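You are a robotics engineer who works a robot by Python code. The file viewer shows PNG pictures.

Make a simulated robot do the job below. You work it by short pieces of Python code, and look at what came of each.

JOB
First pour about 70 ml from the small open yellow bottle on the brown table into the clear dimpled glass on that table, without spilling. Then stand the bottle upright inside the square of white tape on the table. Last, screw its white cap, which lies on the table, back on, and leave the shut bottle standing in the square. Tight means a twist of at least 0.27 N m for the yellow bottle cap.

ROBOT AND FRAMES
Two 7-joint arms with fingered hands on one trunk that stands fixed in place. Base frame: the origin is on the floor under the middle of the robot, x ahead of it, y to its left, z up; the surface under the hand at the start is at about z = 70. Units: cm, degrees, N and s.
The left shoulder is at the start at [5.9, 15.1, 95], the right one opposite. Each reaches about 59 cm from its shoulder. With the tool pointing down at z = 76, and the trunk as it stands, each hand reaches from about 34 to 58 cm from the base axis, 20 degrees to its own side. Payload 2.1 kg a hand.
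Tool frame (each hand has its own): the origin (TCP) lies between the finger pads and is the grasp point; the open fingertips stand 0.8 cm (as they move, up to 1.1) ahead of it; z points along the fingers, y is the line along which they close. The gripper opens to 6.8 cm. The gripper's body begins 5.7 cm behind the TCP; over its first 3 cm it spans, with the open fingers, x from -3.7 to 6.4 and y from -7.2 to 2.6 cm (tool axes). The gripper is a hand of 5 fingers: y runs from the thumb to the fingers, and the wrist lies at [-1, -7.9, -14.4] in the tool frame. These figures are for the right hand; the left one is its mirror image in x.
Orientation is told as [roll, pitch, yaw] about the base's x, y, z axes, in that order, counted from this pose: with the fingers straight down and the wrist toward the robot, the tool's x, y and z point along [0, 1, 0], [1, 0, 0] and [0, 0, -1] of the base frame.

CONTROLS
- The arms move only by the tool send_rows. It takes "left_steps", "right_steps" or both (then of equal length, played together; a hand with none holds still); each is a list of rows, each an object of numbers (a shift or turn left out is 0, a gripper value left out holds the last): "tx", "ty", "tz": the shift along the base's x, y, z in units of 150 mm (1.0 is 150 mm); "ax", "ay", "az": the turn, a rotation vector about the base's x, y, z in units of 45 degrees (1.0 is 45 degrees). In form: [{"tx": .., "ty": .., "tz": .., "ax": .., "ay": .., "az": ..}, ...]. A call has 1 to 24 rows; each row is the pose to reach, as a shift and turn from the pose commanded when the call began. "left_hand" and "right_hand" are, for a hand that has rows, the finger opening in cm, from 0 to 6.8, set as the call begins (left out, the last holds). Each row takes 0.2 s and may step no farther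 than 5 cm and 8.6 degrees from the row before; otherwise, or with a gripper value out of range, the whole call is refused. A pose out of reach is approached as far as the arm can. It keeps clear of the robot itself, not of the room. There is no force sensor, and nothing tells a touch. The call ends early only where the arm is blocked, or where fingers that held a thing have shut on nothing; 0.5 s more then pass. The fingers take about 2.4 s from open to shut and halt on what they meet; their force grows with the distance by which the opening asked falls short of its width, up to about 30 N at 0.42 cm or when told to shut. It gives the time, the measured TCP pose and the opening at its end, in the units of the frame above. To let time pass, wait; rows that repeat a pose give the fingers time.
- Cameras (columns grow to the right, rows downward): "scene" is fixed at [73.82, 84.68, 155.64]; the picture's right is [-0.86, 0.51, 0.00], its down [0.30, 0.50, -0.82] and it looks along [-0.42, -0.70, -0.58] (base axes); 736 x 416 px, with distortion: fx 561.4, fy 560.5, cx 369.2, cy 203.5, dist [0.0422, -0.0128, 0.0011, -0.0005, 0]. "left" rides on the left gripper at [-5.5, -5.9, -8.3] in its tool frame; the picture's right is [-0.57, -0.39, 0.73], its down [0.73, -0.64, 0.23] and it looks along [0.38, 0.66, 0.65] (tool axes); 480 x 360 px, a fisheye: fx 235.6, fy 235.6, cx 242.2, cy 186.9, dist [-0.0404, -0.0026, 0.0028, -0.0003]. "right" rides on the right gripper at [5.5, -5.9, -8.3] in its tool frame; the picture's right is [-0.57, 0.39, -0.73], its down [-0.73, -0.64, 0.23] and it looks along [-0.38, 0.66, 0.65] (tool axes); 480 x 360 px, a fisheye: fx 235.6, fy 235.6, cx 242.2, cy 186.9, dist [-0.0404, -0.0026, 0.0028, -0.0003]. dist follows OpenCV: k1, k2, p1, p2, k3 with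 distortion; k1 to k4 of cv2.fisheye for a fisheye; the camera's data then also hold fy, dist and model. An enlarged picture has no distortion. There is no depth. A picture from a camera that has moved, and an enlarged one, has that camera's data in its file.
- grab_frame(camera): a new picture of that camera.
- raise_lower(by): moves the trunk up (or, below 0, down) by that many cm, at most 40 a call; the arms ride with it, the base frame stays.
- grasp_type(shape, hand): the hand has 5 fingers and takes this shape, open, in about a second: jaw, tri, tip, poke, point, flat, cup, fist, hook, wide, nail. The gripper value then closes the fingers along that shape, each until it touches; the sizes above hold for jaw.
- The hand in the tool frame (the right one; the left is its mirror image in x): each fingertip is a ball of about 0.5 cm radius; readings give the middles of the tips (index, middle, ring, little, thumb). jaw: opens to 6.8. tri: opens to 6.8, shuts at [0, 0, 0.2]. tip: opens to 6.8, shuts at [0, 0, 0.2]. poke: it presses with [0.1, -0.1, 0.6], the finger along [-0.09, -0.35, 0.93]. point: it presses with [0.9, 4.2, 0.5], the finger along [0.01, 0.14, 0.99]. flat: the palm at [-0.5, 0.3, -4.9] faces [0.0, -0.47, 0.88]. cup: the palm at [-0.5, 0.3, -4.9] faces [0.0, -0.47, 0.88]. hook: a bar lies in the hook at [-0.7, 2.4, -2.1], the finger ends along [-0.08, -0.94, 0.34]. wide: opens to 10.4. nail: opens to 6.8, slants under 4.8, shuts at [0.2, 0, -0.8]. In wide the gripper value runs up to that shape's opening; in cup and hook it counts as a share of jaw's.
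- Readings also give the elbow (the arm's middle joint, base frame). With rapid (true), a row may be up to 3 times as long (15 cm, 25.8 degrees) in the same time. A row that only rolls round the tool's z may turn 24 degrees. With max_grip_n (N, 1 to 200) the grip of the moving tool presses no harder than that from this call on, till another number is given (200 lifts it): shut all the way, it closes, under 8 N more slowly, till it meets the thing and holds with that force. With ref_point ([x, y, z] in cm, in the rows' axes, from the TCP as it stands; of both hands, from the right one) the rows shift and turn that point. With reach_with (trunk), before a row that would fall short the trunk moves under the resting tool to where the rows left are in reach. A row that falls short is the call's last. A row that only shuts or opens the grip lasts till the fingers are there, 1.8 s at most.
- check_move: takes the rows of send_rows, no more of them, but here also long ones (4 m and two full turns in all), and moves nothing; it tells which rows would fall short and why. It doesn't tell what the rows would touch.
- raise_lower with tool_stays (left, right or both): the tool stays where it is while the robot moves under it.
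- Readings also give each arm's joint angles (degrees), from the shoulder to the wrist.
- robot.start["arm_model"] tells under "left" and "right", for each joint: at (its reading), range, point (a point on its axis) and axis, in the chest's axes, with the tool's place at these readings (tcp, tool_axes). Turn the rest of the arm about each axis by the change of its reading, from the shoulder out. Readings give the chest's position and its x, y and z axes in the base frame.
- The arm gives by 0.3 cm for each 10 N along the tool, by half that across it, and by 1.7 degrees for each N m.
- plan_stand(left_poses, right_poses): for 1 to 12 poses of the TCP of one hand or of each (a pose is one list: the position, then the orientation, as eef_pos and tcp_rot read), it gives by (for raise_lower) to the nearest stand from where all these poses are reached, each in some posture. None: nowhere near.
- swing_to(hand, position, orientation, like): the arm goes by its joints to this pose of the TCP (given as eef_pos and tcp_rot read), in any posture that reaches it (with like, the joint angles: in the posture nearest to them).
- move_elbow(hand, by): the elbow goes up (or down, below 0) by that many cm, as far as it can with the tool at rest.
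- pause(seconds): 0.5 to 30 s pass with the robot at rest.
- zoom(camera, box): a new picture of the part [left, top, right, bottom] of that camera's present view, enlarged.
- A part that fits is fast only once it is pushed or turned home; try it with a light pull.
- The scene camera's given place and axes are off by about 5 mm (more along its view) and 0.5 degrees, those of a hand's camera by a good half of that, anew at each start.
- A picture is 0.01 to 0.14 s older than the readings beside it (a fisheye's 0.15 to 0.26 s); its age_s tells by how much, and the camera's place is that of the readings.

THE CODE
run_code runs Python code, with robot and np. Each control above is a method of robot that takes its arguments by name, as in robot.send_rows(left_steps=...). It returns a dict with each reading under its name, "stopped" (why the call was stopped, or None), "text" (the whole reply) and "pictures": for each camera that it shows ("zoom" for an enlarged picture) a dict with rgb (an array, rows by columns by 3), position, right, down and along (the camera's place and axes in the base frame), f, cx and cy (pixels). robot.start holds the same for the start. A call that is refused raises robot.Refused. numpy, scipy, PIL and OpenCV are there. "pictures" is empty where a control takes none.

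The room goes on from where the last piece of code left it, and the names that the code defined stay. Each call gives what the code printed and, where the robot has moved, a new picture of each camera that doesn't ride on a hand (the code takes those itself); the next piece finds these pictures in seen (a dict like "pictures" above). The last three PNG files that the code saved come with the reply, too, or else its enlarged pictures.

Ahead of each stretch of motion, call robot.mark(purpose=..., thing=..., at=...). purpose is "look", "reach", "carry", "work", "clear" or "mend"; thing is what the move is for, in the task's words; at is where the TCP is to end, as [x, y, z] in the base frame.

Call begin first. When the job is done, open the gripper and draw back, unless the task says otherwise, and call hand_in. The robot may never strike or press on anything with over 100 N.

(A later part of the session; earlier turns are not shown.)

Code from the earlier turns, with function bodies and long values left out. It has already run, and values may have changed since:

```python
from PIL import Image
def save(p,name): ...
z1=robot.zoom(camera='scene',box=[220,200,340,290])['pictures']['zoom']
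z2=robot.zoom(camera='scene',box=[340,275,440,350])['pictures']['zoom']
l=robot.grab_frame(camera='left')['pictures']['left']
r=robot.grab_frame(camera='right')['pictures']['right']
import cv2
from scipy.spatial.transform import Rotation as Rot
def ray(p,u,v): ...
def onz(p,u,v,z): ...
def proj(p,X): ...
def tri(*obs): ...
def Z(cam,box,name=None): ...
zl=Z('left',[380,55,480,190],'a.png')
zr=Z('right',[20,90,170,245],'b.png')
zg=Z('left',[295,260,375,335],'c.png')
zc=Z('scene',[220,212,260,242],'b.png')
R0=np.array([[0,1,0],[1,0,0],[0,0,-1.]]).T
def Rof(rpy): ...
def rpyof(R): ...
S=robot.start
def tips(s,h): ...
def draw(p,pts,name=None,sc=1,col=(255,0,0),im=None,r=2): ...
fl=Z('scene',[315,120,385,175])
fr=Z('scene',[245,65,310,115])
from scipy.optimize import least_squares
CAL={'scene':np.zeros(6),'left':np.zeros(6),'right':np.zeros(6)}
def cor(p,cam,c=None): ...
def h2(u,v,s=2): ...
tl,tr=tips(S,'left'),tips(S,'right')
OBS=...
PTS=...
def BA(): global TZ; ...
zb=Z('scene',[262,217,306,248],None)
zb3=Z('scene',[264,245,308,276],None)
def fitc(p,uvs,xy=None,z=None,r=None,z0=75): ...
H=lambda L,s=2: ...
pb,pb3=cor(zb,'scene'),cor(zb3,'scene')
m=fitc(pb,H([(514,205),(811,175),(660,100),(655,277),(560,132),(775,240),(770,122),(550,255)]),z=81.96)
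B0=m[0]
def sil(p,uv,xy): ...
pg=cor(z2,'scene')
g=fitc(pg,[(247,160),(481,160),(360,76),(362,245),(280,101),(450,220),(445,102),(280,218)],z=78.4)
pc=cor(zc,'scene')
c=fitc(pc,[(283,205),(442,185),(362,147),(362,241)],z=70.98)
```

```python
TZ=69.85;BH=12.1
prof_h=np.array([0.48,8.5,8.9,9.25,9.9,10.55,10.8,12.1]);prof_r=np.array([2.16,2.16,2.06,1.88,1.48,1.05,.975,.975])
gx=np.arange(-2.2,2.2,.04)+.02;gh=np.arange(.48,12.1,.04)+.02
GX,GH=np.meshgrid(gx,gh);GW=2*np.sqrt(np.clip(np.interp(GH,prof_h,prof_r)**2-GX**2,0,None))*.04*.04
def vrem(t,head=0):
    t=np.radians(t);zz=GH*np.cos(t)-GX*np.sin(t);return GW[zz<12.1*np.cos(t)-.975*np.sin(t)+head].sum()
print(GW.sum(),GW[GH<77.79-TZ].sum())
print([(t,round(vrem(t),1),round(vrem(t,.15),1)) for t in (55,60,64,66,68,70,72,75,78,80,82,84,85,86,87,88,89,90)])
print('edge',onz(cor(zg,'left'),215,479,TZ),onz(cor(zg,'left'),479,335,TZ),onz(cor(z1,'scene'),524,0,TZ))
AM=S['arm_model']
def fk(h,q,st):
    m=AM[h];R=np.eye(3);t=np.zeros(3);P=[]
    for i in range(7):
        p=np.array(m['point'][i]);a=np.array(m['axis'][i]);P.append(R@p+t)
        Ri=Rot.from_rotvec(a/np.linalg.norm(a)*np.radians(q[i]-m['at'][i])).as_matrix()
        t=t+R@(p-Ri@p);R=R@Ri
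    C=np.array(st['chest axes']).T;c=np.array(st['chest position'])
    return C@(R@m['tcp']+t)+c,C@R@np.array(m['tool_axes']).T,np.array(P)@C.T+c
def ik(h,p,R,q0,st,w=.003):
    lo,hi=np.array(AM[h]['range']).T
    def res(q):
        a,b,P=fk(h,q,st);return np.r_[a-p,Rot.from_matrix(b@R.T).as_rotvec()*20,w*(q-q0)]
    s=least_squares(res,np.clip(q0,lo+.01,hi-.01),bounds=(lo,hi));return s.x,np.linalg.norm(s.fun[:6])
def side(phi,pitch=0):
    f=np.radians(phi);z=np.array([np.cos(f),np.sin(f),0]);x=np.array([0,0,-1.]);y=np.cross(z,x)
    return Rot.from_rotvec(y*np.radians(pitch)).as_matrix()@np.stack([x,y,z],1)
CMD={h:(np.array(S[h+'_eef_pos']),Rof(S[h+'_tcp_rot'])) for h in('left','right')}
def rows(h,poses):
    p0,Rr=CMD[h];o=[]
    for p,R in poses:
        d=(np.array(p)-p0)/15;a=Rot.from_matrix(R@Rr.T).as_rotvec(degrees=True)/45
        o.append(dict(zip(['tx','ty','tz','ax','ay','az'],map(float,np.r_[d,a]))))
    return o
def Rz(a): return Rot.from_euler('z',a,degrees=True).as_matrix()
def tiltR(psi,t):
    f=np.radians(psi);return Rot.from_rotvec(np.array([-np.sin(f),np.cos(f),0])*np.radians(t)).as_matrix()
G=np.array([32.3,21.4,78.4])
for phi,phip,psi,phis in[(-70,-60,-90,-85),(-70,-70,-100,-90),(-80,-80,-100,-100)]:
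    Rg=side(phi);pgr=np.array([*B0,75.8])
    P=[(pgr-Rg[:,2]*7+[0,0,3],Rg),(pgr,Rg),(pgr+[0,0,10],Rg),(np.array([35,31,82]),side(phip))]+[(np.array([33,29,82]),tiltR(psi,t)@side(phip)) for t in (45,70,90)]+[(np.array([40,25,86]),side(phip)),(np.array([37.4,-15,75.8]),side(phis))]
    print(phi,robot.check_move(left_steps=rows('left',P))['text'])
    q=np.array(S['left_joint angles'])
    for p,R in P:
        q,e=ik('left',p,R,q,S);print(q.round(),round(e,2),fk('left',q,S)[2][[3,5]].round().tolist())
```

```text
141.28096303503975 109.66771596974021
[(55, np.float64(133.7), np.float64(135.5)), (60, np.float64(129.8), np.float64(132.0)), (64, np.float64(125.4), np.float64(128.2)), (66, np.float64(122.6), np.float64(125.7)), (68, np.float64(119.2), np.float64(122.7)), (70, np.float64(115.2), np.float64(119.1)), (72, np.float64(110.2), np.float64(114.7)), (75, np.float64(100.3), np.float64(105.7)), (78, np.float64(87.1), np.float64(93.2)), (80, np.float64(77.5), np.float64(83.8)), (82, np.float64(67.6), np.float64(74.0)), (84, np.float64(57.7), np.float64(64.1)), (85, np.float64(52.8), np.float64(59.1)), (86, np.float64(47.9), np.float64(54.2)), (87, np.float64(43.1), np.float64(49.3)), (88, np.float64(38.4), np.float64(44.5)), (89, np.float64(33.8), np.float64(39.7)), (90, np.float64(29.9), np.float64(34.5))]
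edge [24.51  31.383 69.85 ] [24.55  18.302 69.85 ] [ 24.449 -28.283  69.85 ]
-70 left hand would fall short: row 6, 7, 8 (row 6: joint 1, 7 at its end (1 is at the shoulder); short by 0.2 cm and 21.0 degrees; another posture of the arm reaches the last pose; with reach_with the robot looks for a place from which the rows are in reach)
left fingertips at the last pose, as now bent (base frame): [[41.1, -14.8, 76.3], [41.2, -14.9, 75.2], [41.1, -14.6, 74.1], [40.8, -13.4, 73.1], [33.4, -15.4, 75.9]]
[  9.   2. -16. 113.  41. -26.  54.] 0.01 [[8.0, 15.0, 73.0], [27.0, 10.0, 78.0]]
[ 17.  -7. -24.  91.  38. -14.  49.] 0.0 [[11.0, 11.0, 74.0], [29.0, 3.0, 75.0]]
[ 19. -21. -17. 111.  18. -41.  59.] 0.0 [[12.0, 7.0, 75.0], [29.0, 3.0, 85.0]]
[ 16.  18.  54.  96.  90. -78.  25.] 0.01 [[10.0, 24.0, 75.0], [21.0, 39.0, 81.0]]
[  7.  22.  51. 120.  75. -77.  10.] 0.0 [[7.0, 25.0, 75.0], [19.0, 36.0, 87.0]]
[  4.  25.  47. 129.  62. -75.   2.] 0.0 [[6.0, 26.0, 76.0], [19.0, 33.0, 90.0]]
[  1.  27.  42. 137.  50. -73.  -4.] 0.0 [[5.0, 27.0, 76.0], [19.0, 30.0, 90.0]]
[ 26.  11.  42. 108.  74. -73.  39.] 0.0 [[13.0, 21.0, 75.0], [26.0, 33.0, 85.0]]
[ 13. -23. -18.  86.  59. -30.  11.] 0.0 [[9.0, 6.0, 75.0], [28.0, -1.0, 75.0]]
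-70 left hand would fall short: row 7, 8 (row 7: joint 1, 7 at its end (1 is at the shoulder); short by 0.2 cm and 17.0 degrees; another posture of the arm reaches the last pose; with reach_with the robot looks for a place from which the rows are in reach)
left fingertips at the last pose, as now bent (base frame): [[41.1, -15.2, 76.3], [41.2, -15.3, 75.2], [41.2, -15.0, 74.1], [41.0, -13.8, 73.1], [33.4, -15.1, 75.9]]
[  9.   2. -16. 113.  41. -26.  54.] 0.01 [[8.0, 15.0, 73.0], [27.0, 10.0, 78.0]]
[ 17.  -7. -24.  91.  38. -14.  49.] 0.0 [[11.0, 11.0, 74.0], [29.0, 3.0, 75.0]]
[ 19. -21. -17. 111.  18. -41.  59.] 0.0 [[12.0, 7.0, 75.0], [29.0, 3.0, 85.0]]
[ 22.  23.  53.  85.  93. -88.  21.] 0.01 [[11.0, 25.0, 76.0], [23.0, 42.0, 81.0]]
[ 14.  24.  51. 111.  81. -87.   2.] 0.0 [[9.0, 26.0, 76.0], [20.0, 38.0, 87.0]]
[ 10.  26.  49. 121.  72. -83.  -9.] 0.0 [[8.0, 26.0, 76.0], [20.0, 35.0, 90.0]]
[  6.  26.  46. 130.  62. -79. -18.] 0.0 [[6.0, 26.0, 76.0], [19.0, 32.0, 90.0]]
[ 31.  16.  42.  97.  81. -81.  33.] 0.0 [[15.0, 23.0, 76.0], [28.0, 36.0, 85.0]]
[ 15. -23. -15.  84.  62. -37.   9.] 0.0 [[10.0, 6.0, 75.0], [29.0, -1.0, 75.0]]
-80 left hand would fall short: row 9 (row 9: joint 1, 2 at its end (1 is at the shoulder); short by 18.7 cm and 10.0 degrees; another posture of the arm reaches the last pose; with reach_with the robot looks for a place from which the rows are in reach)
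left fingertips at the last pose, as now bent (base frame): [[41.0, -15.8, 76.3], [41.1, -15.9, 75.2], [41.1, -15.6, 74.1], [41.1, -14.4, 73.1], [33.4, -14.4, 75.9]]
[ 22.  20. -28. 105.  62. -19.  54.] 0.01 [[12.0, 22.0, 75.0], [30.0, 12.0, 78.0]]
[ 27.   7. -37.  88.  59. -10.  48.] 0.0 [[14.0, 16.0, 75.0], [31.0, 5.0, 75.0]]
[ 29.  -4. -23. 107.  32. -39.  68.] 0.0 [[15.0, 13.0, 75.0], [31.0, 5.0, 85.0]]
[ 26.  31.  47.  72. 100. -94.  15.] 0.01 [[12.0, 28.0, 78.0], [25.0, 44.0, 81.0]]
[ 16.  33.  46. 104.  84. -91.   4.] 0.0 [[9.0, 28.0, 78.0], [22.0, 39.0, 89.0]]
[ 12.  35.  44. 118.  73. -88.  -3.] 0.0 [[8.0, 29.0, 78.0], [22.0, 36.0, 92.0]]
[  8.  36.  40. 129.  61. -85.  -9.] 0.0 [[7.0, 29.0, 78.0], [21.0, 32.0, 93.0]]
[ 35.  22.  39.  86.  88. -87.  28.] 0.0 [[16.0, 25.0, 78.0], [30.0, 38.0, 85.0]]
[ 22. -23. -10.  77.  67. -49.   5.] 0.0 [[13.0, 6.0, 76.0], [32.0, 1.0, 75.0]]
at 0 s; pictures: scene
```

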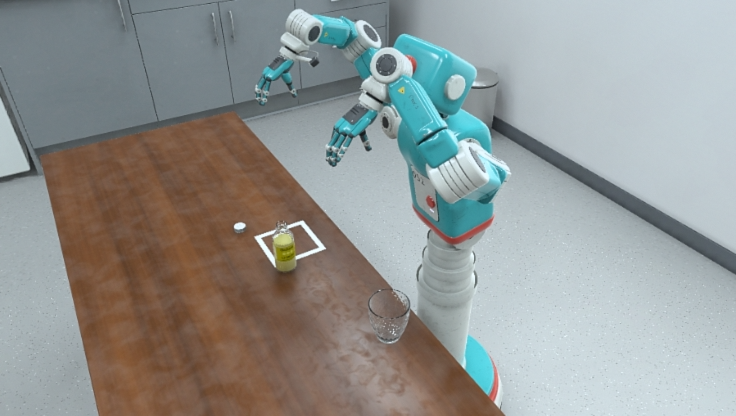

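```python
def ike(h,p,R,q0,st,sw):
    # swivel: 0 = elbow down, + = outward/up
    sh=fk(h,q0,st)[2][1];w=p+R@np.array([1 if h=='left' else -1,-7.9,-14.4]);a=(w-sh)/np.linalg.norm(w-sh)
    dn=np.array([0,0,-1.]);dn=dn-a*(a@dn);dn/=np.linalg.norm(dn);out=np.cross(a,dn)*(1 if h=='left' else -1)
    e=dn*np.cos(np.radians(sw))+out*np.sin(np.radians(sw))
    def res(q):
        x,b,P=fk(h,q,st);v=P[3]-sh;v=v-a*(a@v)
        return np.r_[x-p,Rot.from_matrix(b@R.T).as_rotvec()*20,(v/np.linalg.norm(v)-e)*5]
    s=least_squares(res,q0);return s.x,np.linalg.norm(s.fun)
pgr=np.array([*B0,76.])
for n,p,R in [('grasp-60',pgr,side(-60,10)),('grasp-75',pgr,side(-75,10)),('sq-80',np.array([37.4,-15,76]),side(-80,10)),('sq-95',np.array([37.4,-15,76]),side(-95,10))]+[(f'pour{ph},{ps},{t}',np.array([34,29,82]),tiltR(ps,t)@side(ph,10)) for ph,ps in[(-35,-90),(-50,-110)] for t in (0,45,90)]:
    print(n)
    for sw in (30,50,70,90):
        q,e=ike('left',p,R,np.array([40,20,-20,90,70,-40,30.]),S,sw);print('  ',sw,q.round(),round(e,2),fk('left',q,S)[2][[3,5]].round().tolist())
Z('scene',[330,20,530,250],'a.png');
```

```text
grasp-60
   30 [ 33.  11. -55.  99. -36. -40. 143.] 0.0 [[16.0, 17.0, 75.0], [28.0, 1.0, 78.0]]
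   50 [ 46.  17. -72.  99. -36. -50. 161.] 0.0 [[19.0, 19.0, 78.0], [28.0, 1.0, 78.0]]
   70 [ 62.  20. -90.  99. -33. -59. 177.] 0.0 [[23.0, 20.0, 81.0], [28.0, 1.0, 78.0]]
   90 [  77.   17. -109.   99.  -28.  -67.  192.] 0.0 [[25.0, 19.0, 86.0], [28.0, 1.0, 78.0]]
grasp-75
   30 [ 32.  13. -46.  96.  -2. -23. 111.] 0.0 [[16.0, 18.0, 75.0], [30.0, 4.0, 78.0]]
   50 [ 45.  21. -64.  96. -23. -26. 148.] 0.0 [[19.0, 21.0, 78.0], [30.0, 4.0, 78.0]]
   70 [ 60.  25. -84.  96. -34. -34. 175.] 0.0 [[22.0, 22.0, 82.0], [30.0, 4.0, 78.0]]
   90 [  75.   24. -104.   96.  -37.  -43.  195.] 0.0 [[25.0, 22.0, 86.0], [30.0, 4.0, 78.0]]
sq-80
   30 [ 36.   6. -60.  94. -20. -28. 129.] 0.0 [[17.0, 15.0, 76.0], [27.0, -2.0, 78.0]]
   50 [ 49.  11. -76.  94. -30. -34. 156.] 0.0 [[20.0, 17.0, 78.0], [27.0, -2.0, 78.0]]
   70 [ 63.  12. -93.  94. -33. -42. 176.] 0.0 [[23.0, 17.0, 82.0], [27.0, -2.0, 78.0]]
   90 [  77.    9. -110.   94.  -32.  -50.  194.] 0.0 [[26.0, 16.0, 86.0], [27.0, -2.0, 78.0]]
sq-95
   30 [ 38.   6. -52.  88.  41. -19.  69.] 0.0 [[18.0, 15.0, 76.0], [31.0, -0.0, 78.0]]
   50 [ 50.  13. -69.  88. 186.  12. -61.] 0.0 [[21.0, 18.0, 79.0], [31.0, -0.0, 78.0]]
   70 [ 63.  15. -88.  88. -36. -17. 177.] 0.0 [[23.0, 18.0, 82.0], [31.0, -0.0, 78.0]]
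   90 [  77.   14. -106.   88.  131.   26.   26.] 0.0 [[26.0, 18.0, 86.0], [31.0, -0.0, 78.0]]
pour-35,-90,0
   30 [-10.  17.  41. 129.  57. -42.  61.] 0.0 [[1.0, 23.0, 75.0], [18.0, 31.0, 84.0]]
   50 [-22.  31.  36. 129.  48. -28.  81.] 0.0 [[-2.0, 28.0, 78.0], [18.0, 31.0, 84.0]]
   70 [-34.  45.  34. 129.  15. -17. 124.] 0.0 [[-3.0, 32.0, 83.0], [18.0, 31.0, 84.0]]
   90 [-51.  60.  38. 129. -34. -21. 183.] 0.0 [[-2.0, 35.0, 88.0], [18.0, 31.0, 84.0]]
pour-35,-90,45
   30 [-10.  17.  38. 134.  44. -38.  28.] 0.0 [[1.0, 23.0, 75.0], [18.0, 29.0, 84.0]]
   50 [-22.  32.  34. 134.  26. -27.  57.] 0.0 [[-2.0, 28.0, 79.0], [18.0, 29.0, 84.0]]
   70 [-35.  46.  33. 134.  -8. -24. 102.] 0.0 [[-2.0, 32.0, 83.0], [18.0, 29.0, 84.0]]
   90 [-52.  61.  38. 134. -37. -31. 140.] 0.0 [[-1.0, 35.0, 89.0], [18.0, 29.0, 84.0]]
pour-35,-90,90
   30 [-12.  16.  34. 136.  38. -30. -13.] 0.0 [[0.0, 22.0, 75.0], [18.0, 27.0, 84.0]]
   50 [-22.  31.  30. 136.   7. -22.  28.] 0.0 [[-2.0, 27.0, 78.0], [18.0, 27.0, 84.0]]
   70 [-33.  47.  28. 136. -30. -26.  75.] 0.0 [[-2.0, 32.0, 83.0], [18.0, 27.0, 84.0]]
   90 [-49.  63.  31. 136. -48. -39. 103.] 0.0 [[-1.0, 35.0, 88.0], [18.0, 27.0, 84.0]]
pour-50,-110,0
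   30 [ -5.  23.  45. 118.  83. -53.  40.] 0.0 [[3.0, 25.0, 76.0], [19.0, 35.0, 84.0]]
   50 [-18.  35.  40. 118.  92. -35.  41.] 0.0 [[-0.0, 29.0, 79.0], [19.0, 35.0, 84.0]]
   70 [-32.  48.  38. 118. 107. -18.  35.] 0.0 [[-1.0, 32.0, 83.0], [19.0, 35.0, 84.0]]
   90 [-50.  61.  41. 118. 192.  -7. -42.] 0.0 [[-1.0, 35.0, 89.0], [19.0, 35.0, 84.0]]
pour-50,-110,45
   30 [ -7.  21.  44. 121.  85. -44.  -6.] 0.0 [[2.0, 25.0, 75.0], [18.0, 34.0, 83.0]]
   50 [-19.  34.  39. 121.  94. -26.  -6.] 0.0 [[-1.0, 29.0, 79.0], [18.0, 34.0, 83.0]]
   70 [-33.  47.  37. 121. 118.  -9. -22.] 0.0 [[-2.0, 32.0, 83.0], [18.0, 34.0, 83.0]]
   90 [-50.  60.  40. 121.  69.  11.  36.] 0.0 [[-1.0, 35.0, 88.0], [18.0, 34.0, 83.0]]
pour-50,-110,90
   30 [ -8.  19.  43. 121.  97. -41. -62.] 0.0 [[2.0, 24.0, 75.0], [18.0, 33.0, 82.0]]
   50 [-20.  32.  37. 121. 114. -23. -71.] 0.0 [[-1.0, 28.0, 78.0], [18.0, 33.0, 82.0]]
   70 [-32.  45.  34. 121. -10.  11.  61.] 0.0 [[-2.0, 32.0, 83.0], [18.0, 33.0, 82.0]]
   90 [-48.  59.  36. 121.  60.  20.  -2.] 0.0 [[-1.0, 35.0, 88.0], [18.0, 33.0, 82.0]]
at 0 s; pictures: a.png
```

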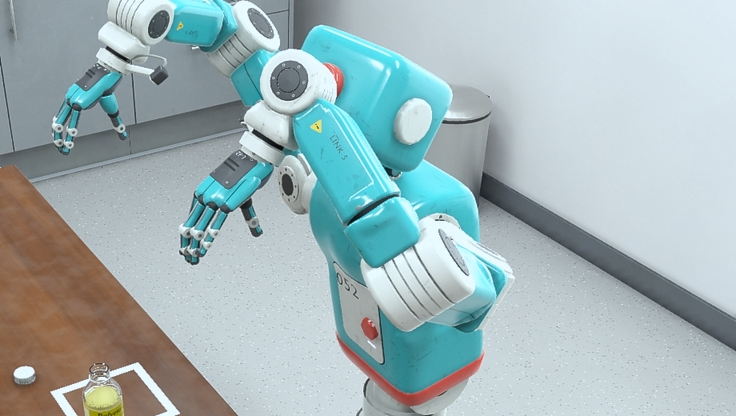

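```python
from scipy.spatial.transform import Slerp
def interp(a,b,n):
    sl=Slerp([0,1],Rot.from_matrix([a[1],b[1]]));return [(a[0]+(b[0]-a[0])*t,sl(t).as_matrix()) for t in np.arange(1,n+1)/n]
def dcyl(X,c,r,top):
    return np.hypot(np.clip(np.linalg.norm(X[:,:2]-c[:2],axis=1)-r,0,None),np.clip(X[:,2]-top,0,None)).min()
def clear(h,q,st):
    x,R,P=fk(h,q,st);X=P[3]+np.linspace(0,1,15)[:,None]*(P[5]-P[3])
    return dcyl(X,G,4,78.4),np.hypot(np.clip(24.5-X[:,0],0,None),X[:,2]-TZ).min()
def pourpose(t,lipz,back,phi,psi,pitch,mouth_t,axis_t):
    R=tiltR(psi,t)@side(phi,pitch);d=np.array([np.cos(np.radians(psi)),np.sin(np.radians(psi)),0])
    lip=np.array([G[0],G[1],lipz])-d*back
    return lip-tiltR(psi,t)@d*1.1-R@mouth_t,R
for up,pitch in[(0,15),(6,20)]:
    st=dict(S);st['chest position']=np.array(S['chest position'])+[0,0,up]
    Rg=side(-65,pitch);mt=Rg.T@np.array([0,0,5.95])
    pre=(pgr-Rg[:,2]*7+[0,0,2],Rg)
    W=[pre,(pgr,Rg),(pgr+[0,3,10],side(-60,pitch)),(np.array([38,22,87.]),tiltR(-95,10)@side(-50,pitch))]+[pourpose(t,z,1.3,-55,-95,pitch,mt,0) for t,z in[(45,86),(70,81.8),(89,80.7),(45,86)]]+[(np.array([38,15,87.]),side(-55,pitch)),(np.array([37.4,-10,84.]),side(-75,pitch)),(np.array([37.4,-14.5,76.]),side(-75,pitch))]
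    q,e=ike('left',*pre,np.array([40,20,-20,90,0,-40,120.]),st,40)
    print(up,q.round(),e)
    q0=np.array(S['left_joint angles'])
    for t in np.linspace(0,1,6):
        qq=q0+(q-q0)*t;x,R,P=fk('left',qq,st);print('   sw',x.round(),P[[3,5]].round().tolist(),np.round(clear('left',qq,st),1))
    for a,b in zip(W,W[1:]):
        cs=[]
        for p,R in interp(a,b,6):
            q,e=ik('left',p,R,q,st);cs.append(clear('left',q,st))
        print(b[0].round(1),q.round(),round(e,2),fk('left',q,st)[2][[3,5]].round().tolist(),np.min(cs,0).round(1))
print(robot.check_move(right_steps=rows('right',[(np.array([45.8,-26.1,70.8]),Rz(60)@R0)])))
```

```text
0 [ 30.  28. -47. 124.  -9. -48. 123.] 8.791916496018259e-14
   sw [ 33.  10. 106.] [[22.0, 25.0, 107.0], [25.0, 11.0, 120.0]] [29.1 36.8]
   sw [40.  7. 99.] [[25.0, 25.0, 100.0], [31.0, 9.0, 112.0]] [22.4 30.6]
   sw [44.  4. 93.] [[26.0, 25.0, 93.0], [33.0, 9.0, 104.0]] [15.4 23.6]
   sw [45.  1. 87.] [[24.0, 24.0, 87.0], [33.0, 8.0, 95.0]] [ 9.5 16.8]
   sw [43. -1. 82.] [[20.0, 24.0, 81.0], [30.0, 8.0, 88.0]] [ 7.1 11.7]
   sw [39. -2. 80.] [[14.0, 24.0, 77.0], [26.0, 8.0, 83.0]] [ 9.5 10.7]
[41.5 -7.8 76. ] [ 33.  11. -51. 101. -20. -39. 125.] 0.0 [[16.0, 17.0, 75.0], [28.0, 2.0, 79.0]] [9.6 7.6]
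[41.5 -4.8 86. ] [ 43.  13. -46. 120.  -7. -65. 118.] 0.0 [[19.0, 18.0, 78.0], [28.0, 4.0, 89.0]] [8.9 8.4]
[38. 22. 87.] [-14.  64.  24. 134.  34. -35. 108.] 0.0 [[5.0, 35.0, 86.0], [23.0, 27.0, 90.0]] [ 8.7 10.3]
[32.8 27.7 82.6] [-52.  58.  53. 135.  39. -22.  69.] 0.0 [[-2.0, 35.0, 89.0], [18.0, 31.0, 89.0]] [14.4 19.9]
[32.9 28.6 80.8] [-45.  55.  43. 137.  15. -29.  61.] 0.0 [[-2.0, 34.0, 87.0], [18.0, 29.0, 87.0]] [15.3 18.6]
[32.9 28.6 81.7] [-43.  56.  40. 142.   2. -37.  54.] 0.0 [[-2.0, 34.0, 87.0], [18.0, 27.0, 87.0]] [14.9 18.7]
[32.8 27.7 82.6] [-51.  58.  53. 135.  39. -22.  67.] 0.0 [[-2.0, 35.0, 89.0], [18.0, 31.0, 89.0]] [15.3 19.3]
[38. 15. 87.] [  8.  52.   2. 139.  30. -46. 110.] 0.0 [[8.0, 32.0, 81.0], [23.0, 22.0, 90.0]] [12.4 18. ]
[ 37.4 -10.   84. ] [ 34.   6. -45. 120.   1. -56. 102.] 0.0 [[17.0, 16.0, 76.0], [26.0, 2.0, 87.0]] [10.3  9.8]
[ 37.4 -14.5  76. ] [ 26.  -2. -49.  98. -15. -35. 106.] 0.0 [[13.0, 12.0, 74.0], [26.0, -3.0, 79.0]] [12.9  7.9]
6 [ 27.  27. -50. 115. -15. -41. 125.] 4.493805659081119e-10
   sw [ 33.  10. 112.] [[22.0, 25.0, 113.0], [25.0, 11.0, 126.0]] [34.9 42.8]
   sw [ 41.   7. 105.] [[25.0, 25.0, 106.0], [32.0, 10.0, 118.0]] [28.1 36.4]
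   sw [46.  4. 97.] [[26.0, 24.0, 99.0], [35.0, 9.0, 109.0]] [20.9 29.2]
   sw [47.  2. 90.] [[24.0, 24.0, 92.0], [34.0, 8.0, 99.0]] [14.4 22.1]
   sw [44. -0. 85.] [[20.0, 24.0, 86.0], [31.0, 8.0, 91.0]] [10.6 16.9]
   sw [39. -2. 80.] [[13.0, 23.0, 82.0], [26.0, 7.0, 84.0]] [11. 14.]
[41.5 -7.8 76. ] [ 30.   9. -51.  89. -28. -31. 129.] 0.0 [[15.0, 16.0, 81.0], [28.0, 1.0, 80.0]] [11.  10.1]
[41.5 -4.8 86. ] [ 37.  15. -49. 114. -12. -58. 119.] 0.0 [[17.0, 19.0, 82.0], [28.0, 3.0, 90.0]] [11.5 11.6]
[38. 22. 87.] [-18.  70.  11. 129.   7. -28. 130.] 0.0 [[5.0, 36.0, 94.0], [23.0, 27.0, 92.0]] [11.5 15.5]
[32.8 27.7 82.6] [-51.  62.  35. 130.  -7. -21. 104.] 0.0 [[-1.0, 35.0, 95.0], [18.0, 30.0, 89.0]] [15.1 20.5]
[32.9 28.6 80.8] [-43.  61.  23. 131. -26. -32.  93.] 0.0 [[-0.0, 35.0, 93.0], [18.0, 28.0, 87.0]] [14.9 18.7]
[32.9 28.6 81.7] [-41.  64.  17. 134. -36. -44.  83.] 0.0 [[1.0, 35.0, 93.0], [18.0, 26.0, 87.0]] [14.4 18.7]
[32.8 27.7 82.6] [-50.  61.  35. 130.  -5. -20. 102.] 0.0 [[-1.0, 35.0, 95.0], [18.0, 30.0, 89.0]] [14.9 19.3]
[38. 15. 87.] [  3.  58.  -9. 134.  13. -36. 122.] 0.0 [[7.0, 33.0, 89.0], [24.0, 22.0, 91.0]] [13.5 20.7]
[ 37.4 -10.   84. ] [ 31.  10. -50. 112.  -5. -48. 105.] 0.0 [[15.0, 17.0, 81.0], [26.0, 1.0, 88.0]] [12.5 14.4]
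[ 37.4 -14.5  76. ] [ 24.  -3. -49.  85. -22. -26. 110.] 0.0 [[13.0, 12.0, 80.0], [26.0, -3.0, 80.0]] [13.7 10.1]
{'stopped': None, 'text': 'right hand would fall short: row 1 (row 1: joint 7 at its end (1 is at the shoulder); short by 23.1 cm and 40.0 degrees; another posture of the arm reaches the last pose; with reach_with the robot looks for a place from which the rows are in reach)\nright fingertips at the last pose, as now bent (base frame): [[47.3, -22.6, 70.7], [48.3, -23.0, 70.6], [49.3, -23.6, 70.9], [50.0, -24.2, 72.1], [43.8, -29.4, 70.7]]', 'right hand would fall short': 'row 1 (row 1: joint 7 at its end (1 is at the shoulder); short by 23.1 cm and 40.0 degrees; another posture of the arm reaches the last pose; with reach_with the robot looks for a place from which the rows are in reach)', 'right fingertips at the last pose, as now bent (base frame)': [[47.3, -22.6, 70.7], [48.3, -23.0, 70.6], [49.3, -23.6, 70.9], [50.0, -24.2, 72.1], [43.8, -29.4, 70.7]], 'pictures': {}}
at 0 s; pictures: scene
```

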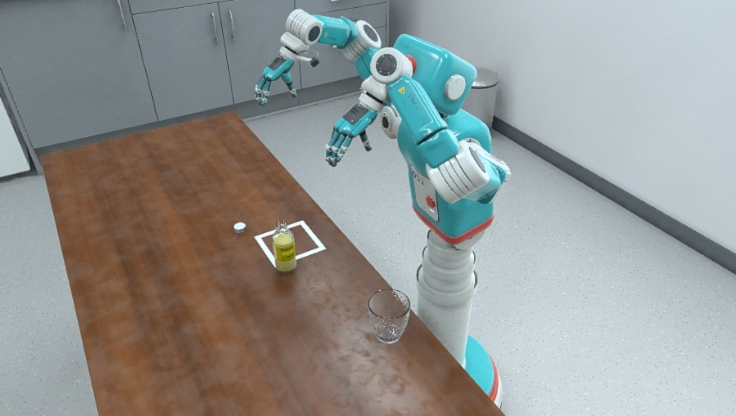

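```python
for pos in ([45.8,-26.1,70.8],[37.4,-15,81.5],[35.5,-15,81.5]):
  for sg in (1,-1):
    P=[(np.array(pos),Rz(sg*a)@R0) for a in range(0,180,10)]
    print(pos,sg,robot.check_move(right_steps=rows('right',P))['text'].split('\n')[0])
```

```text
[45.8, -26.1, 70.8] 1 right hand would fall short: row 3, 4, 5, 6, 7, 8, 9, 10, 11, 12, 13, 14, 15, 16, 17, 18 (row 3: joint 1, 7 at its end (1 is at the shoulder); short by 0.2 cm and 7.0 degrees; no clear posture reaches the last pose from here; with reach_with the robot looks for a place from which the rows are in reach)
[45.8, -26.1, 70.8] -1 right hand would fall short: row 7, 8, 9, 10, 11, 12, 13, 14, 15, 16, 17, 18 (row 7: joint 1, 2 at its end (1 is at the shoulder); short by 0.2 cm and 5.0 degrees; no clear posture reaches the last pose from here; with reach_with the robot looks for a place from which the rows are in reach)
[37.4, -15, 81.5] 1 right hand would fall short: row 6, 7, 8, 9, 10, 11, 12, 13, 14, 15, 16, 17, 18 (row 6: joint 7 at its end (1 is at the shoulder); short by 0.1 cm and 9.0 degrees; another posture of the arm reaches the last pose; with reach_with the robot looks for a place from which the rows are in reach)
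[37.4, -15, 81.5] -1 right hand would fall short: row 10, 11, 12, 13, 14, 15, 16, 17, 18 (row 10: joint 1, 2 at its end (1 is at the shoulder); short by 0.2 cm and 10.0 degrees; another posture of the arm reaches the last pose; with reach_with the robot looks for a place from which the rows are in reach)
[35.5, -15, 81.5] 1 right hand would fall short: row 6, 7, 8, 9, 10, 11, 12, 13, 14, 15, 16, 17, 18 (row 6: joint 7 at its end (1 is at the shoulder); short by 0.1 cm and 6.0 degrees; another posture of the arm reaches the last pose; with reach_with the robot looks for a place from which the rows are in reach)
[35.5, -15, 81.5] -1 right hand would fall short: row 11, 12, 13, 14, 15, 16, 17, 18 (row 11: joint 1, 2, 6 at its end (1 is at the shoulder); short by 0.2 cm and 10.0 degrees; another posture of the arm reaches the last pose; with reach_with the robot looks for a place from which the rows are in reach)
at 0 s; pictures: scene
```

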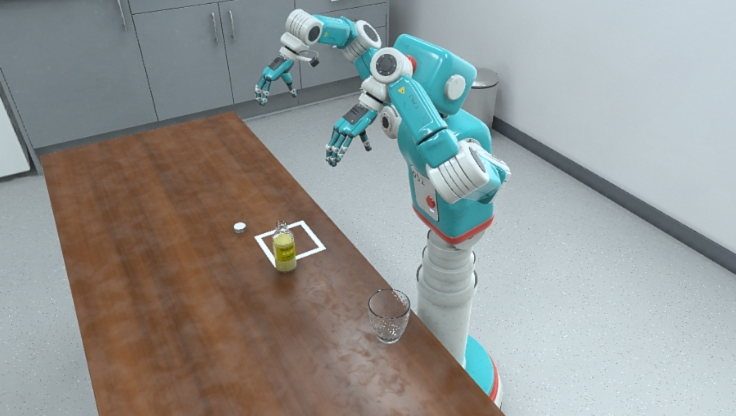

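```python
rng=np.random.default_rng(0)
def scan(st,pos,q0,y0=0):
    q,e=ik('right',np.array(pos),Rz(y0)@R0,q0,st);out={}
    if e>.1: return None
    for sg in(1,-1):
        qq=q.copy();last=y0;ql=q
        for a in range(10,250,10):
            q2,e=ik('right',np.array(pos),Rz(y0+sg*a)@R0,qq,st)
            if e>.1 or np.abs(q2-qq).max()>30:break
            qq=q2;last=y0+sg*a
        out[sg]=(last,qq.round().tolist(),fk('right',qq,st)[2][3].round().tolist())
    return q.round().tolist(),out
for up,dx in((0,0),(6,0),(6,-3)):
    st=dict(S);st['chest position']=np.array(S['chest position'])+[dx,0,up]
    for q0 in(np.array(S['right_joint angles']),np.array([13.6,124.5,28.8,100.3,117,-76,25.])):
        for pos in([45.8,-26.1,70.8],[37,-15,81.5]):
            print(up,dx,pos,scan(st,pos,q0))
```

```text
0 0 [45.8, -26.1, 70.8] ([-64.0, 133.0, 34.0, 80.0, -104.0, 18.0, -129.0], {1: (0, [-64.0, 133.0, 34.0, 80.0, -104.0, 18.0, -129.0], [22.0, -30.0, 97.0]), -1: (-50, [-66.0, 145.0, 36.0, 78.0, -112.0, 52.0, -70.0], [25.0, -26.0, 97.0])})
0 0 [37, -15, 81.5] ([-35.0, 130.0, 38.0, 127.0, -117.0, 52.0, -96.0], {1: (40, [-38.0, 120.0, 40.0, 117.0, -83.0, 35.0, -170.0], [16.0, -33.0, 102.0]), -1: (-80, [-64.0, 147.0, 73.0, 105.0, -99.0, 110.0, -33.0], [25.0, -25.0, 99.0])})
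0 0 [45.8, -26.1, 70.8] ([-64.0, 133.0, 34.0, 80.0, 76.0, -18.0, 51.0], {1: (0, [-64.0, 133.0, 34.0, 80.0, 76.0, -18.0, 51.0], [22.0, -30.0, 97.0]), -1: (-50, [-66.0, 145.0, 36.0, 78.0, 68.0, -52.0, 110.0], [25.0, -26.0, 97.0])})
0 0 [37, -15, 81.5] ([-35.0, 130.0, 38.0, 127.0, 63.0, -52.0, 84.0], {1: (140, [-66.0, 144.0, 66.0, 66.0, 141.0, -96.0, -115.0], [25.0, -26.0, 98.0]), -1: (-80, [-64.0, 147.0, 73.0, 105.0, 81.0, -110.0, 147.0], [25.0, -25.0, 99.0])})
6 0 [45.8, -26.1, 70.8] None
6 0 [37, -15, 81.5] ([-53.0, 129.0, 42.0, 126.0, -135.0, 53.0, -87.0], {1: (70, [-41.0, 147.0, 10.0, 101.0, -162.0, -28.0, -106.0], [22.0, -27.0, 111.0]), -1: (-60, [-63.0, 147.0, 56.0, 113.0, -111.0, 90.0, -39.0], [25.0, -25.0, 105.0])})
6 0 [45.8, -26.1, 70.8] None
6 0 [37, -15, 81.5] ([-53.0, 129.0, 42.0, 126.0, 45.0, -53.0, 93.0], {1: (130, [-65.0, 147.0, 44.0, 68.0, -25.0, 78.0, 60.0], [25.0, -25.0, 104.0]), -1: (-60, [-63.0, 147.0, 56.0, 113.0, 69.0, -90.0, 141.0], [25.0, -25.0, 105.0])})
6 -3 [45.8, -26.1, 70.8] None
6 -3 [37, -15, 81.5] ([-54.0, 133.0, 43.0, 116.0, -130.0, 48.0, -92.0], {1: (30, [-46.0, 135.0, 29.0, 109.0, -108.0, 18.0, -136.0], [18.0, -30.0, 108.0]), -1: (-50, [-63.0, 147.0, 55.0, 107.0, -115.0, 83.0, -52.0], [22.0, -25.0, 105.0])})
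6 -3 [45.8, -26.1, 70.8] None
6 -3 [37, -15, 81.5] ([-54.0, 133.0, 43.0, 116.0, 50.0, -48.0, 88.0], {1: (30, [-46.0, 135.0, 29.0, 109.0, 72.0, -18.0, 44.0], [18.0, -30.0, 108.0]), -1: (-50, [-63.0, 147.0, 55.0, 107.0, 65.0, -83.0, 128.0], [22.0, -25.0, 105.0])})
at 0 s; pictures: none, as the robot has not moved
```

```python
for up,dx in((0,0),(6,0),(6,-3)):
    st=dict(S);st['chest position']=np.array(S['chest position'])+[dx,0,up]
    for q0 in(np.array([70,40,-60,100,80,-60,60.]),):
        for pos in([45.8,-26.1,70.8],[37,-15,81.5],[35.5,-15,81.5]):
            print(up,dx,pos,scan(st,pos,q0))
```

```text
0 0 [45.8, -26.1, 70.8] ([69.0, 57.0, -69.0, 80.0, 58.0, -48.0, 29.0], {1: (60, [79.0, 35.0, -57.0, 21.0, 102.0, -75.0, -84.0], [24.0, -26.0, 89.0]), -1: (-100, [79.0, 20.0, -64.0, 36.0, 29.0, -99.0, 112.0], [26.0, -20.0, 88.0])})
0 0 [37, -15, 81.5] ([79.0, 60.0, -63.0, 127.0, 54.0, -86.0, 62.0], {1: (210, [114.0, 22.0, -114.0, 67.0, 116.0, -115.0, -169.0], [27.0, -21.0, 99.0]), -1: (-130, [127.0, 16.0, -135.0, 77.0, 123.0, -101.0, 172.0], [26.0, -19.0, 103.0])})
0 0 [35.5, -15, 81.5] ([78.0, 62.0, -62.0, 132.0, 54.0, -88.0, 64.0], {1: (220, [115.0, 26.0, -111.0, 80.0, 112.0, -115.0, -170.0], [26.0, -23.0, 99.0]), -1: (-130, [134.0, 13.0, -144.0, 84.0, 130.0, -94.0, 172.0], [25.0, -19.0, 105.0])})
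6 0 [45.8, -26.1, 70.8] ([64.0, 51.0, -73.0, 69.0, 56.0, -37.0, 28.0], {1: (40, [65.0, 40.0, -57.0, 37.0, 100.0, -52.0, -63.0], [22.0, -27.0, 92.0]), -1: (-90, [72.0, 16.0, -63.0, 27.0, 25.0, -83.0, 106.0], [26.0, -19.0, 92.0])})
6 0 [37, -15, 81.5] ([68.0, 60.0, -67.0, 126.0, 42.0, -78.0, 65.0], {1: (210, [98.0, 24.0, -101.0, 66.0, 101.0, -115.0, -167.0], [27.0, -22.0, 100.0]), -1: (-110, [99.0, 27.0, -101.0, 86.0, 82.0, -115.0, 168.0], [26.0, -23.0, 100.0])})
6 0 [35.5, -15, 81.5] ([67.0, 62.0, -67.0, 130.0, 41.0, -79.0, 67.0], {1: (220, [98.0, 27.0, -101.0, 78.0, 98.0, -115.0, -168.0], [26.0, -23.0, 100.0]), -1: (-100, [99.0, 31.0, -101.0, 98.0, 79.0, -115.0, 166.0], [26.0, -24.0, 100.0])})
6 -3 [45.8, -26.1, 70.8] ([68.0, 41.0, -72.0, 51.0, 65.0, -36.0, 14.0], {1: (20, [68.0, 35.0, -59.0, 33.0, 89.0, -42.0, -38.0], [20.0, -26.0, 92.0]), -1: (-70, [76.0, 12.0, -69.0, 15.0, 29.0, -64.0, 88.0], [23.0, -17.0, 93.0])})
6 -3 [37, -15, 81.5] ([72.0, 55.0, -68.0, 116.0, 43.0, -75.0, 60.0], {1: (190, [98.0, 9.0, -111.0, 28.0, 113.0, -115.0, -172.0], [25.0, -16.0, 99.0]), -1: (-150, [109.0, 6.0, -142.0, 42.0, 132.0, -103.0, 172.0], [25.0, -16.0, 102.0])})
6 -3 [35.5, -15, 81.5] ([70.0, 57.0, -68.0, 121.0, 42.0, -77.0, 62.0], {1: (200, [98.0, 18.0, -102.0, 51.0, 104.0, -115.0, -167.0], [24.0, -20.0, 100.0]), -1: (-140, [116.0, 9.0, -144.0, 61.0, 130.0, -95.0, 172.0], [24.0, -17.0, 105.0])})
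at 0 s; pictures: none, as the robot has not moved
```

```python
PITCH=15;Rg=side(-65,PITCH);pgr=np.array([B0[0],B0[1]-.02,76.0])
pre=(pgr-Rg[:,2]*7+[0,0,1],Rg)
L=lambda a:[round(float(x),3) for x in a]
def show(s):
    global ST
    ST=s
    for h in('left','right'): print(h,s[h+'_eef_pos'],s[h+'_tcp_rot'],'w',s[h+'_gripper_width'],'q',s[h+'_joint angles'],'el',s[h+'_elbow'])
    print('t',s['clock'],'stopped',s['stopped'],'chest',s['chest position'])
robot.mark(purpose='reach',thing='yellow bottle',at=L(pgr))
s=robot.raise_lower(by=6);show(s);print(s['chest axes'])
q,e=ike('left',*pre,np.array([40,20,-20,90,0,-40,120.]),s,40);print(q,e)
q0=np.array(s['left_joint angles']);ok=e<.1
for t in np.linspace(0,1,8):
    qq=q0+(q-q0)*t;x,R,P=fk('left',qq,s);c=clear('left',qq,s);print(x.round(1),P[[3,5]].round().tolist(),np.round(c,1));ok&=min(c)>8.5
if ok:
    s=robot.swing_to(hand='left',position=L(pre[0]),orientation=L(rpyof(Rg)),like=L(q));show(s);CMD['left']=pre
    l1=robot.grab_frame(camera='left')['pictures']['left']
    def circ(c,r,z,n=24): a=np.linspace(0,2*np.pi,n,endpoint=False);return np.c_[c[0]+r*np.cos(a),c[1]+r*np.sin(a),np.full(n,z)]
    draw(cor(l1,'left'),np.r_[circ(B0,1.19,81.96),circ(B0,2.37,TZ),circ(B0,2.37,73.14),[PTS[k] for k in('tA','tB','tC','cap')]],'a.png',3)
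```

```text
left [33.82, 9.53, 111.84] [-0.2, -0.1, 0.1] w 6.75 q [129.4, 32.0, -61.6, 92.2, 85.8, -115.4, 58.2] el [21.0, 24.55, 112.28]
right [33.03, -25.07, 108.47] [0.3, 0.2, 0.1] w 6.79 q [8.9, 126.0, 28.8, 98.1, -62.4, 74.8, -155.9] el [7.05, -31.86, 114.93]
t 1.4 stopped None chest [3.41, -0.05, 101.25]
[[0.9903, 0.0001, -0.1389], [0.0, 1.0, 0.0007], [0.1389, -0.0007, 0.9903]]
[ 23.319  26.253 -49.86  106.647 -25.533 -30.491 136.577] 1.0794316313359505e-08
[ 33.4   9.6 112. ] [[21.0, 25.0, 112.0], [25.0, 11.0, 126.0]] [34.8 42.6]
[ 39.9   7.5 107.3] [[24.0, 25.0, 108.0], [30.0, 10.0, 120.0]] [29.9 38. ]
[ 44.7   5.9 102.1] [[25.0, 24.0, 103.0], [34.0, 10.0, 114.0]] [24.7 32.9]
[47.7  4.5 96.8] [[25.0, 24.0, 98.0], [35.0, 9.0, 107.0]] [19.6 27.7]
[48.5  3.1 91.6] [[23.0, 24.0, 93.0], [35.0, 9.0, 99.0]] [15.1 22.7]
[47.2  1.7 86.8] [[21.0, 24.0, 88.0], [33.0, 8.0, 93.0]] [11.7 18.6]
[43.8  0.1 82.4] [[17.0, 23.0, 84.0], [30.0, 8.0, 87.0]] [ 9.7 15.6]
[38.7 -1.7 78.8] [[12.0, 23.0, 82.0], [26.0, 8.0, 82.0]] [10.6 11.7]
left [38.74, -1.7, 78.87] [-74.8, 0.4, 25.1] w 6.76 q [25.2, 28.2, -53.0, 107.9, -27.3, -32.7, 140.9] el [12.62, 23.73, 82.01]
right [32.88, -24.97, 108.57] [0.3, 0.1, 0.1] w 6.79 q [8.7, 126.0, 29.2, 98.0, -62.5, 74.9, -155.8] el [7.05, -31.86, 114.93]
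t 4.9 stopped None chest [3.35, -0.06, 101.23]
at 5 s; pictures: scene, a.png
```

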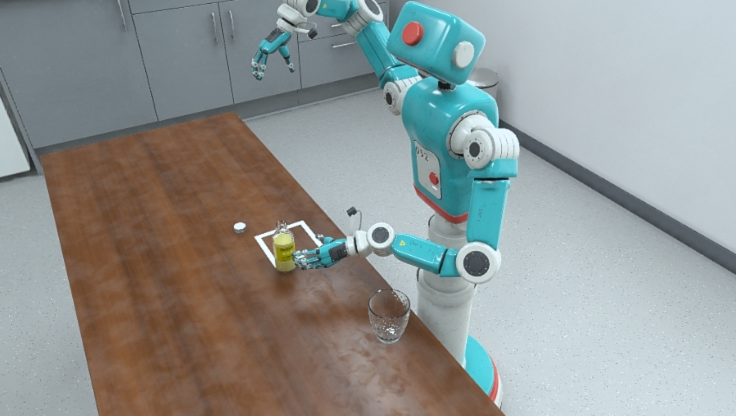

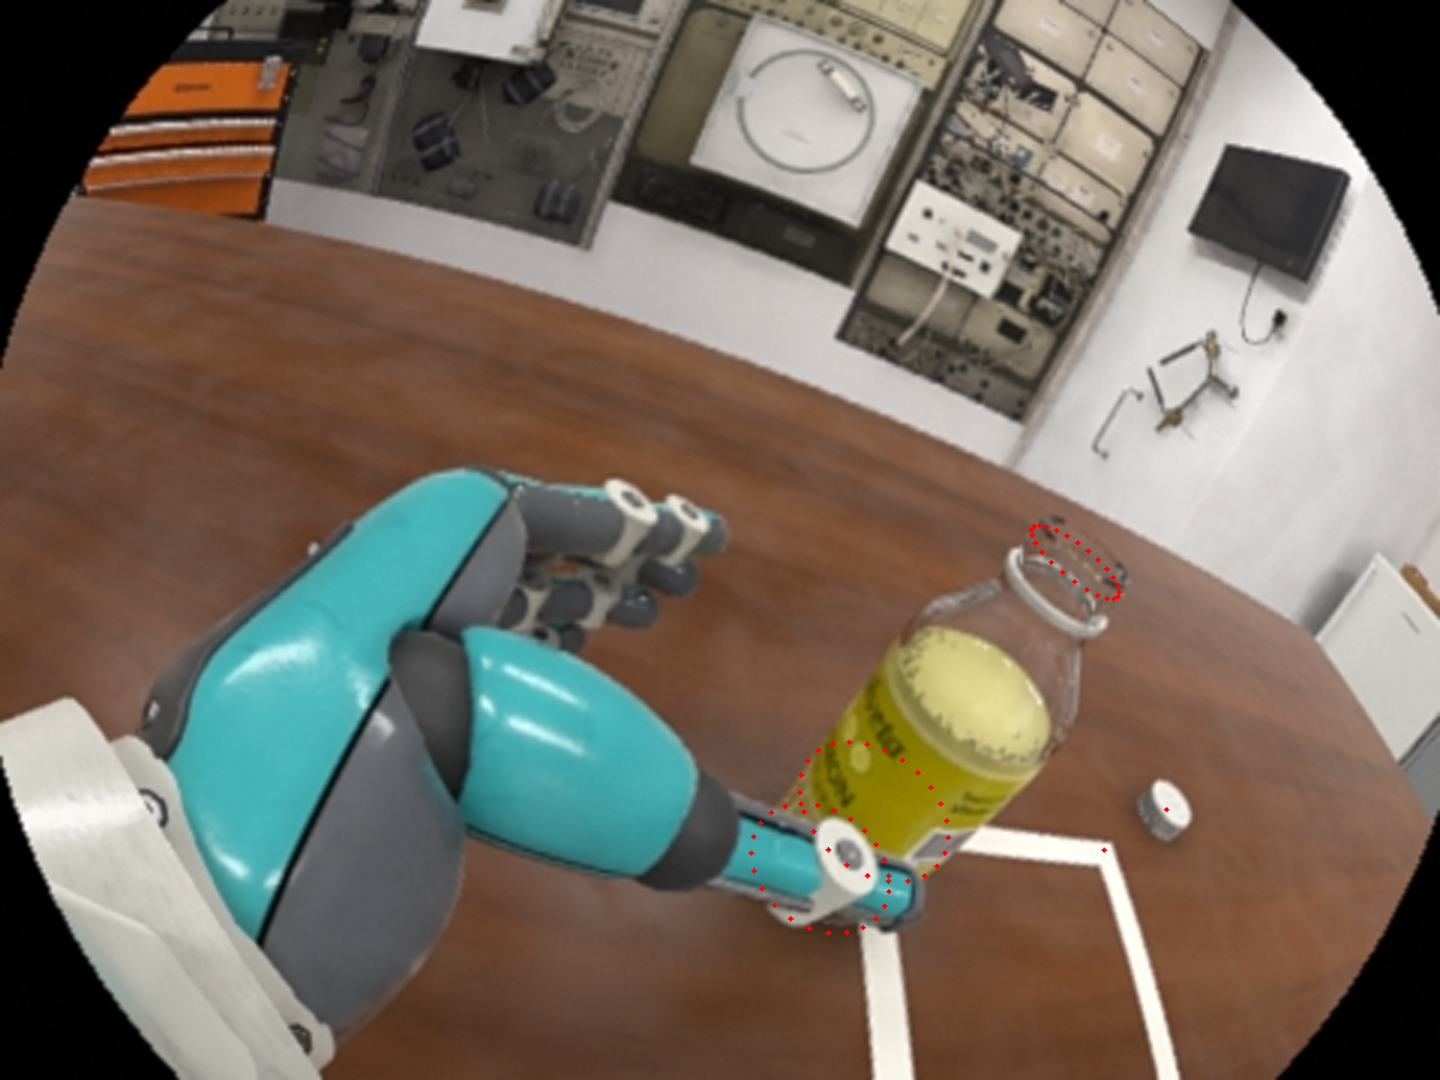

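```python
la=Z('left',[290,165,385,275]);lb=Z('left',[355,250,405,300])
def big(p,n,s=2): Image.fromarray(cv2.resize(p['rgb'],None,fx=s,fy=s,interpolation=cv2.INTER_CUBIC)).save(n)
big(la,'a.png');big(lb,'b.png')
sa=Z('scene',[265,210,365,280]);draw(cor(sa,'scene'),tips(ST,'left'),'c.png',2)
```

```text
at 5 s; pictures: a.png, b.png, c.png
```

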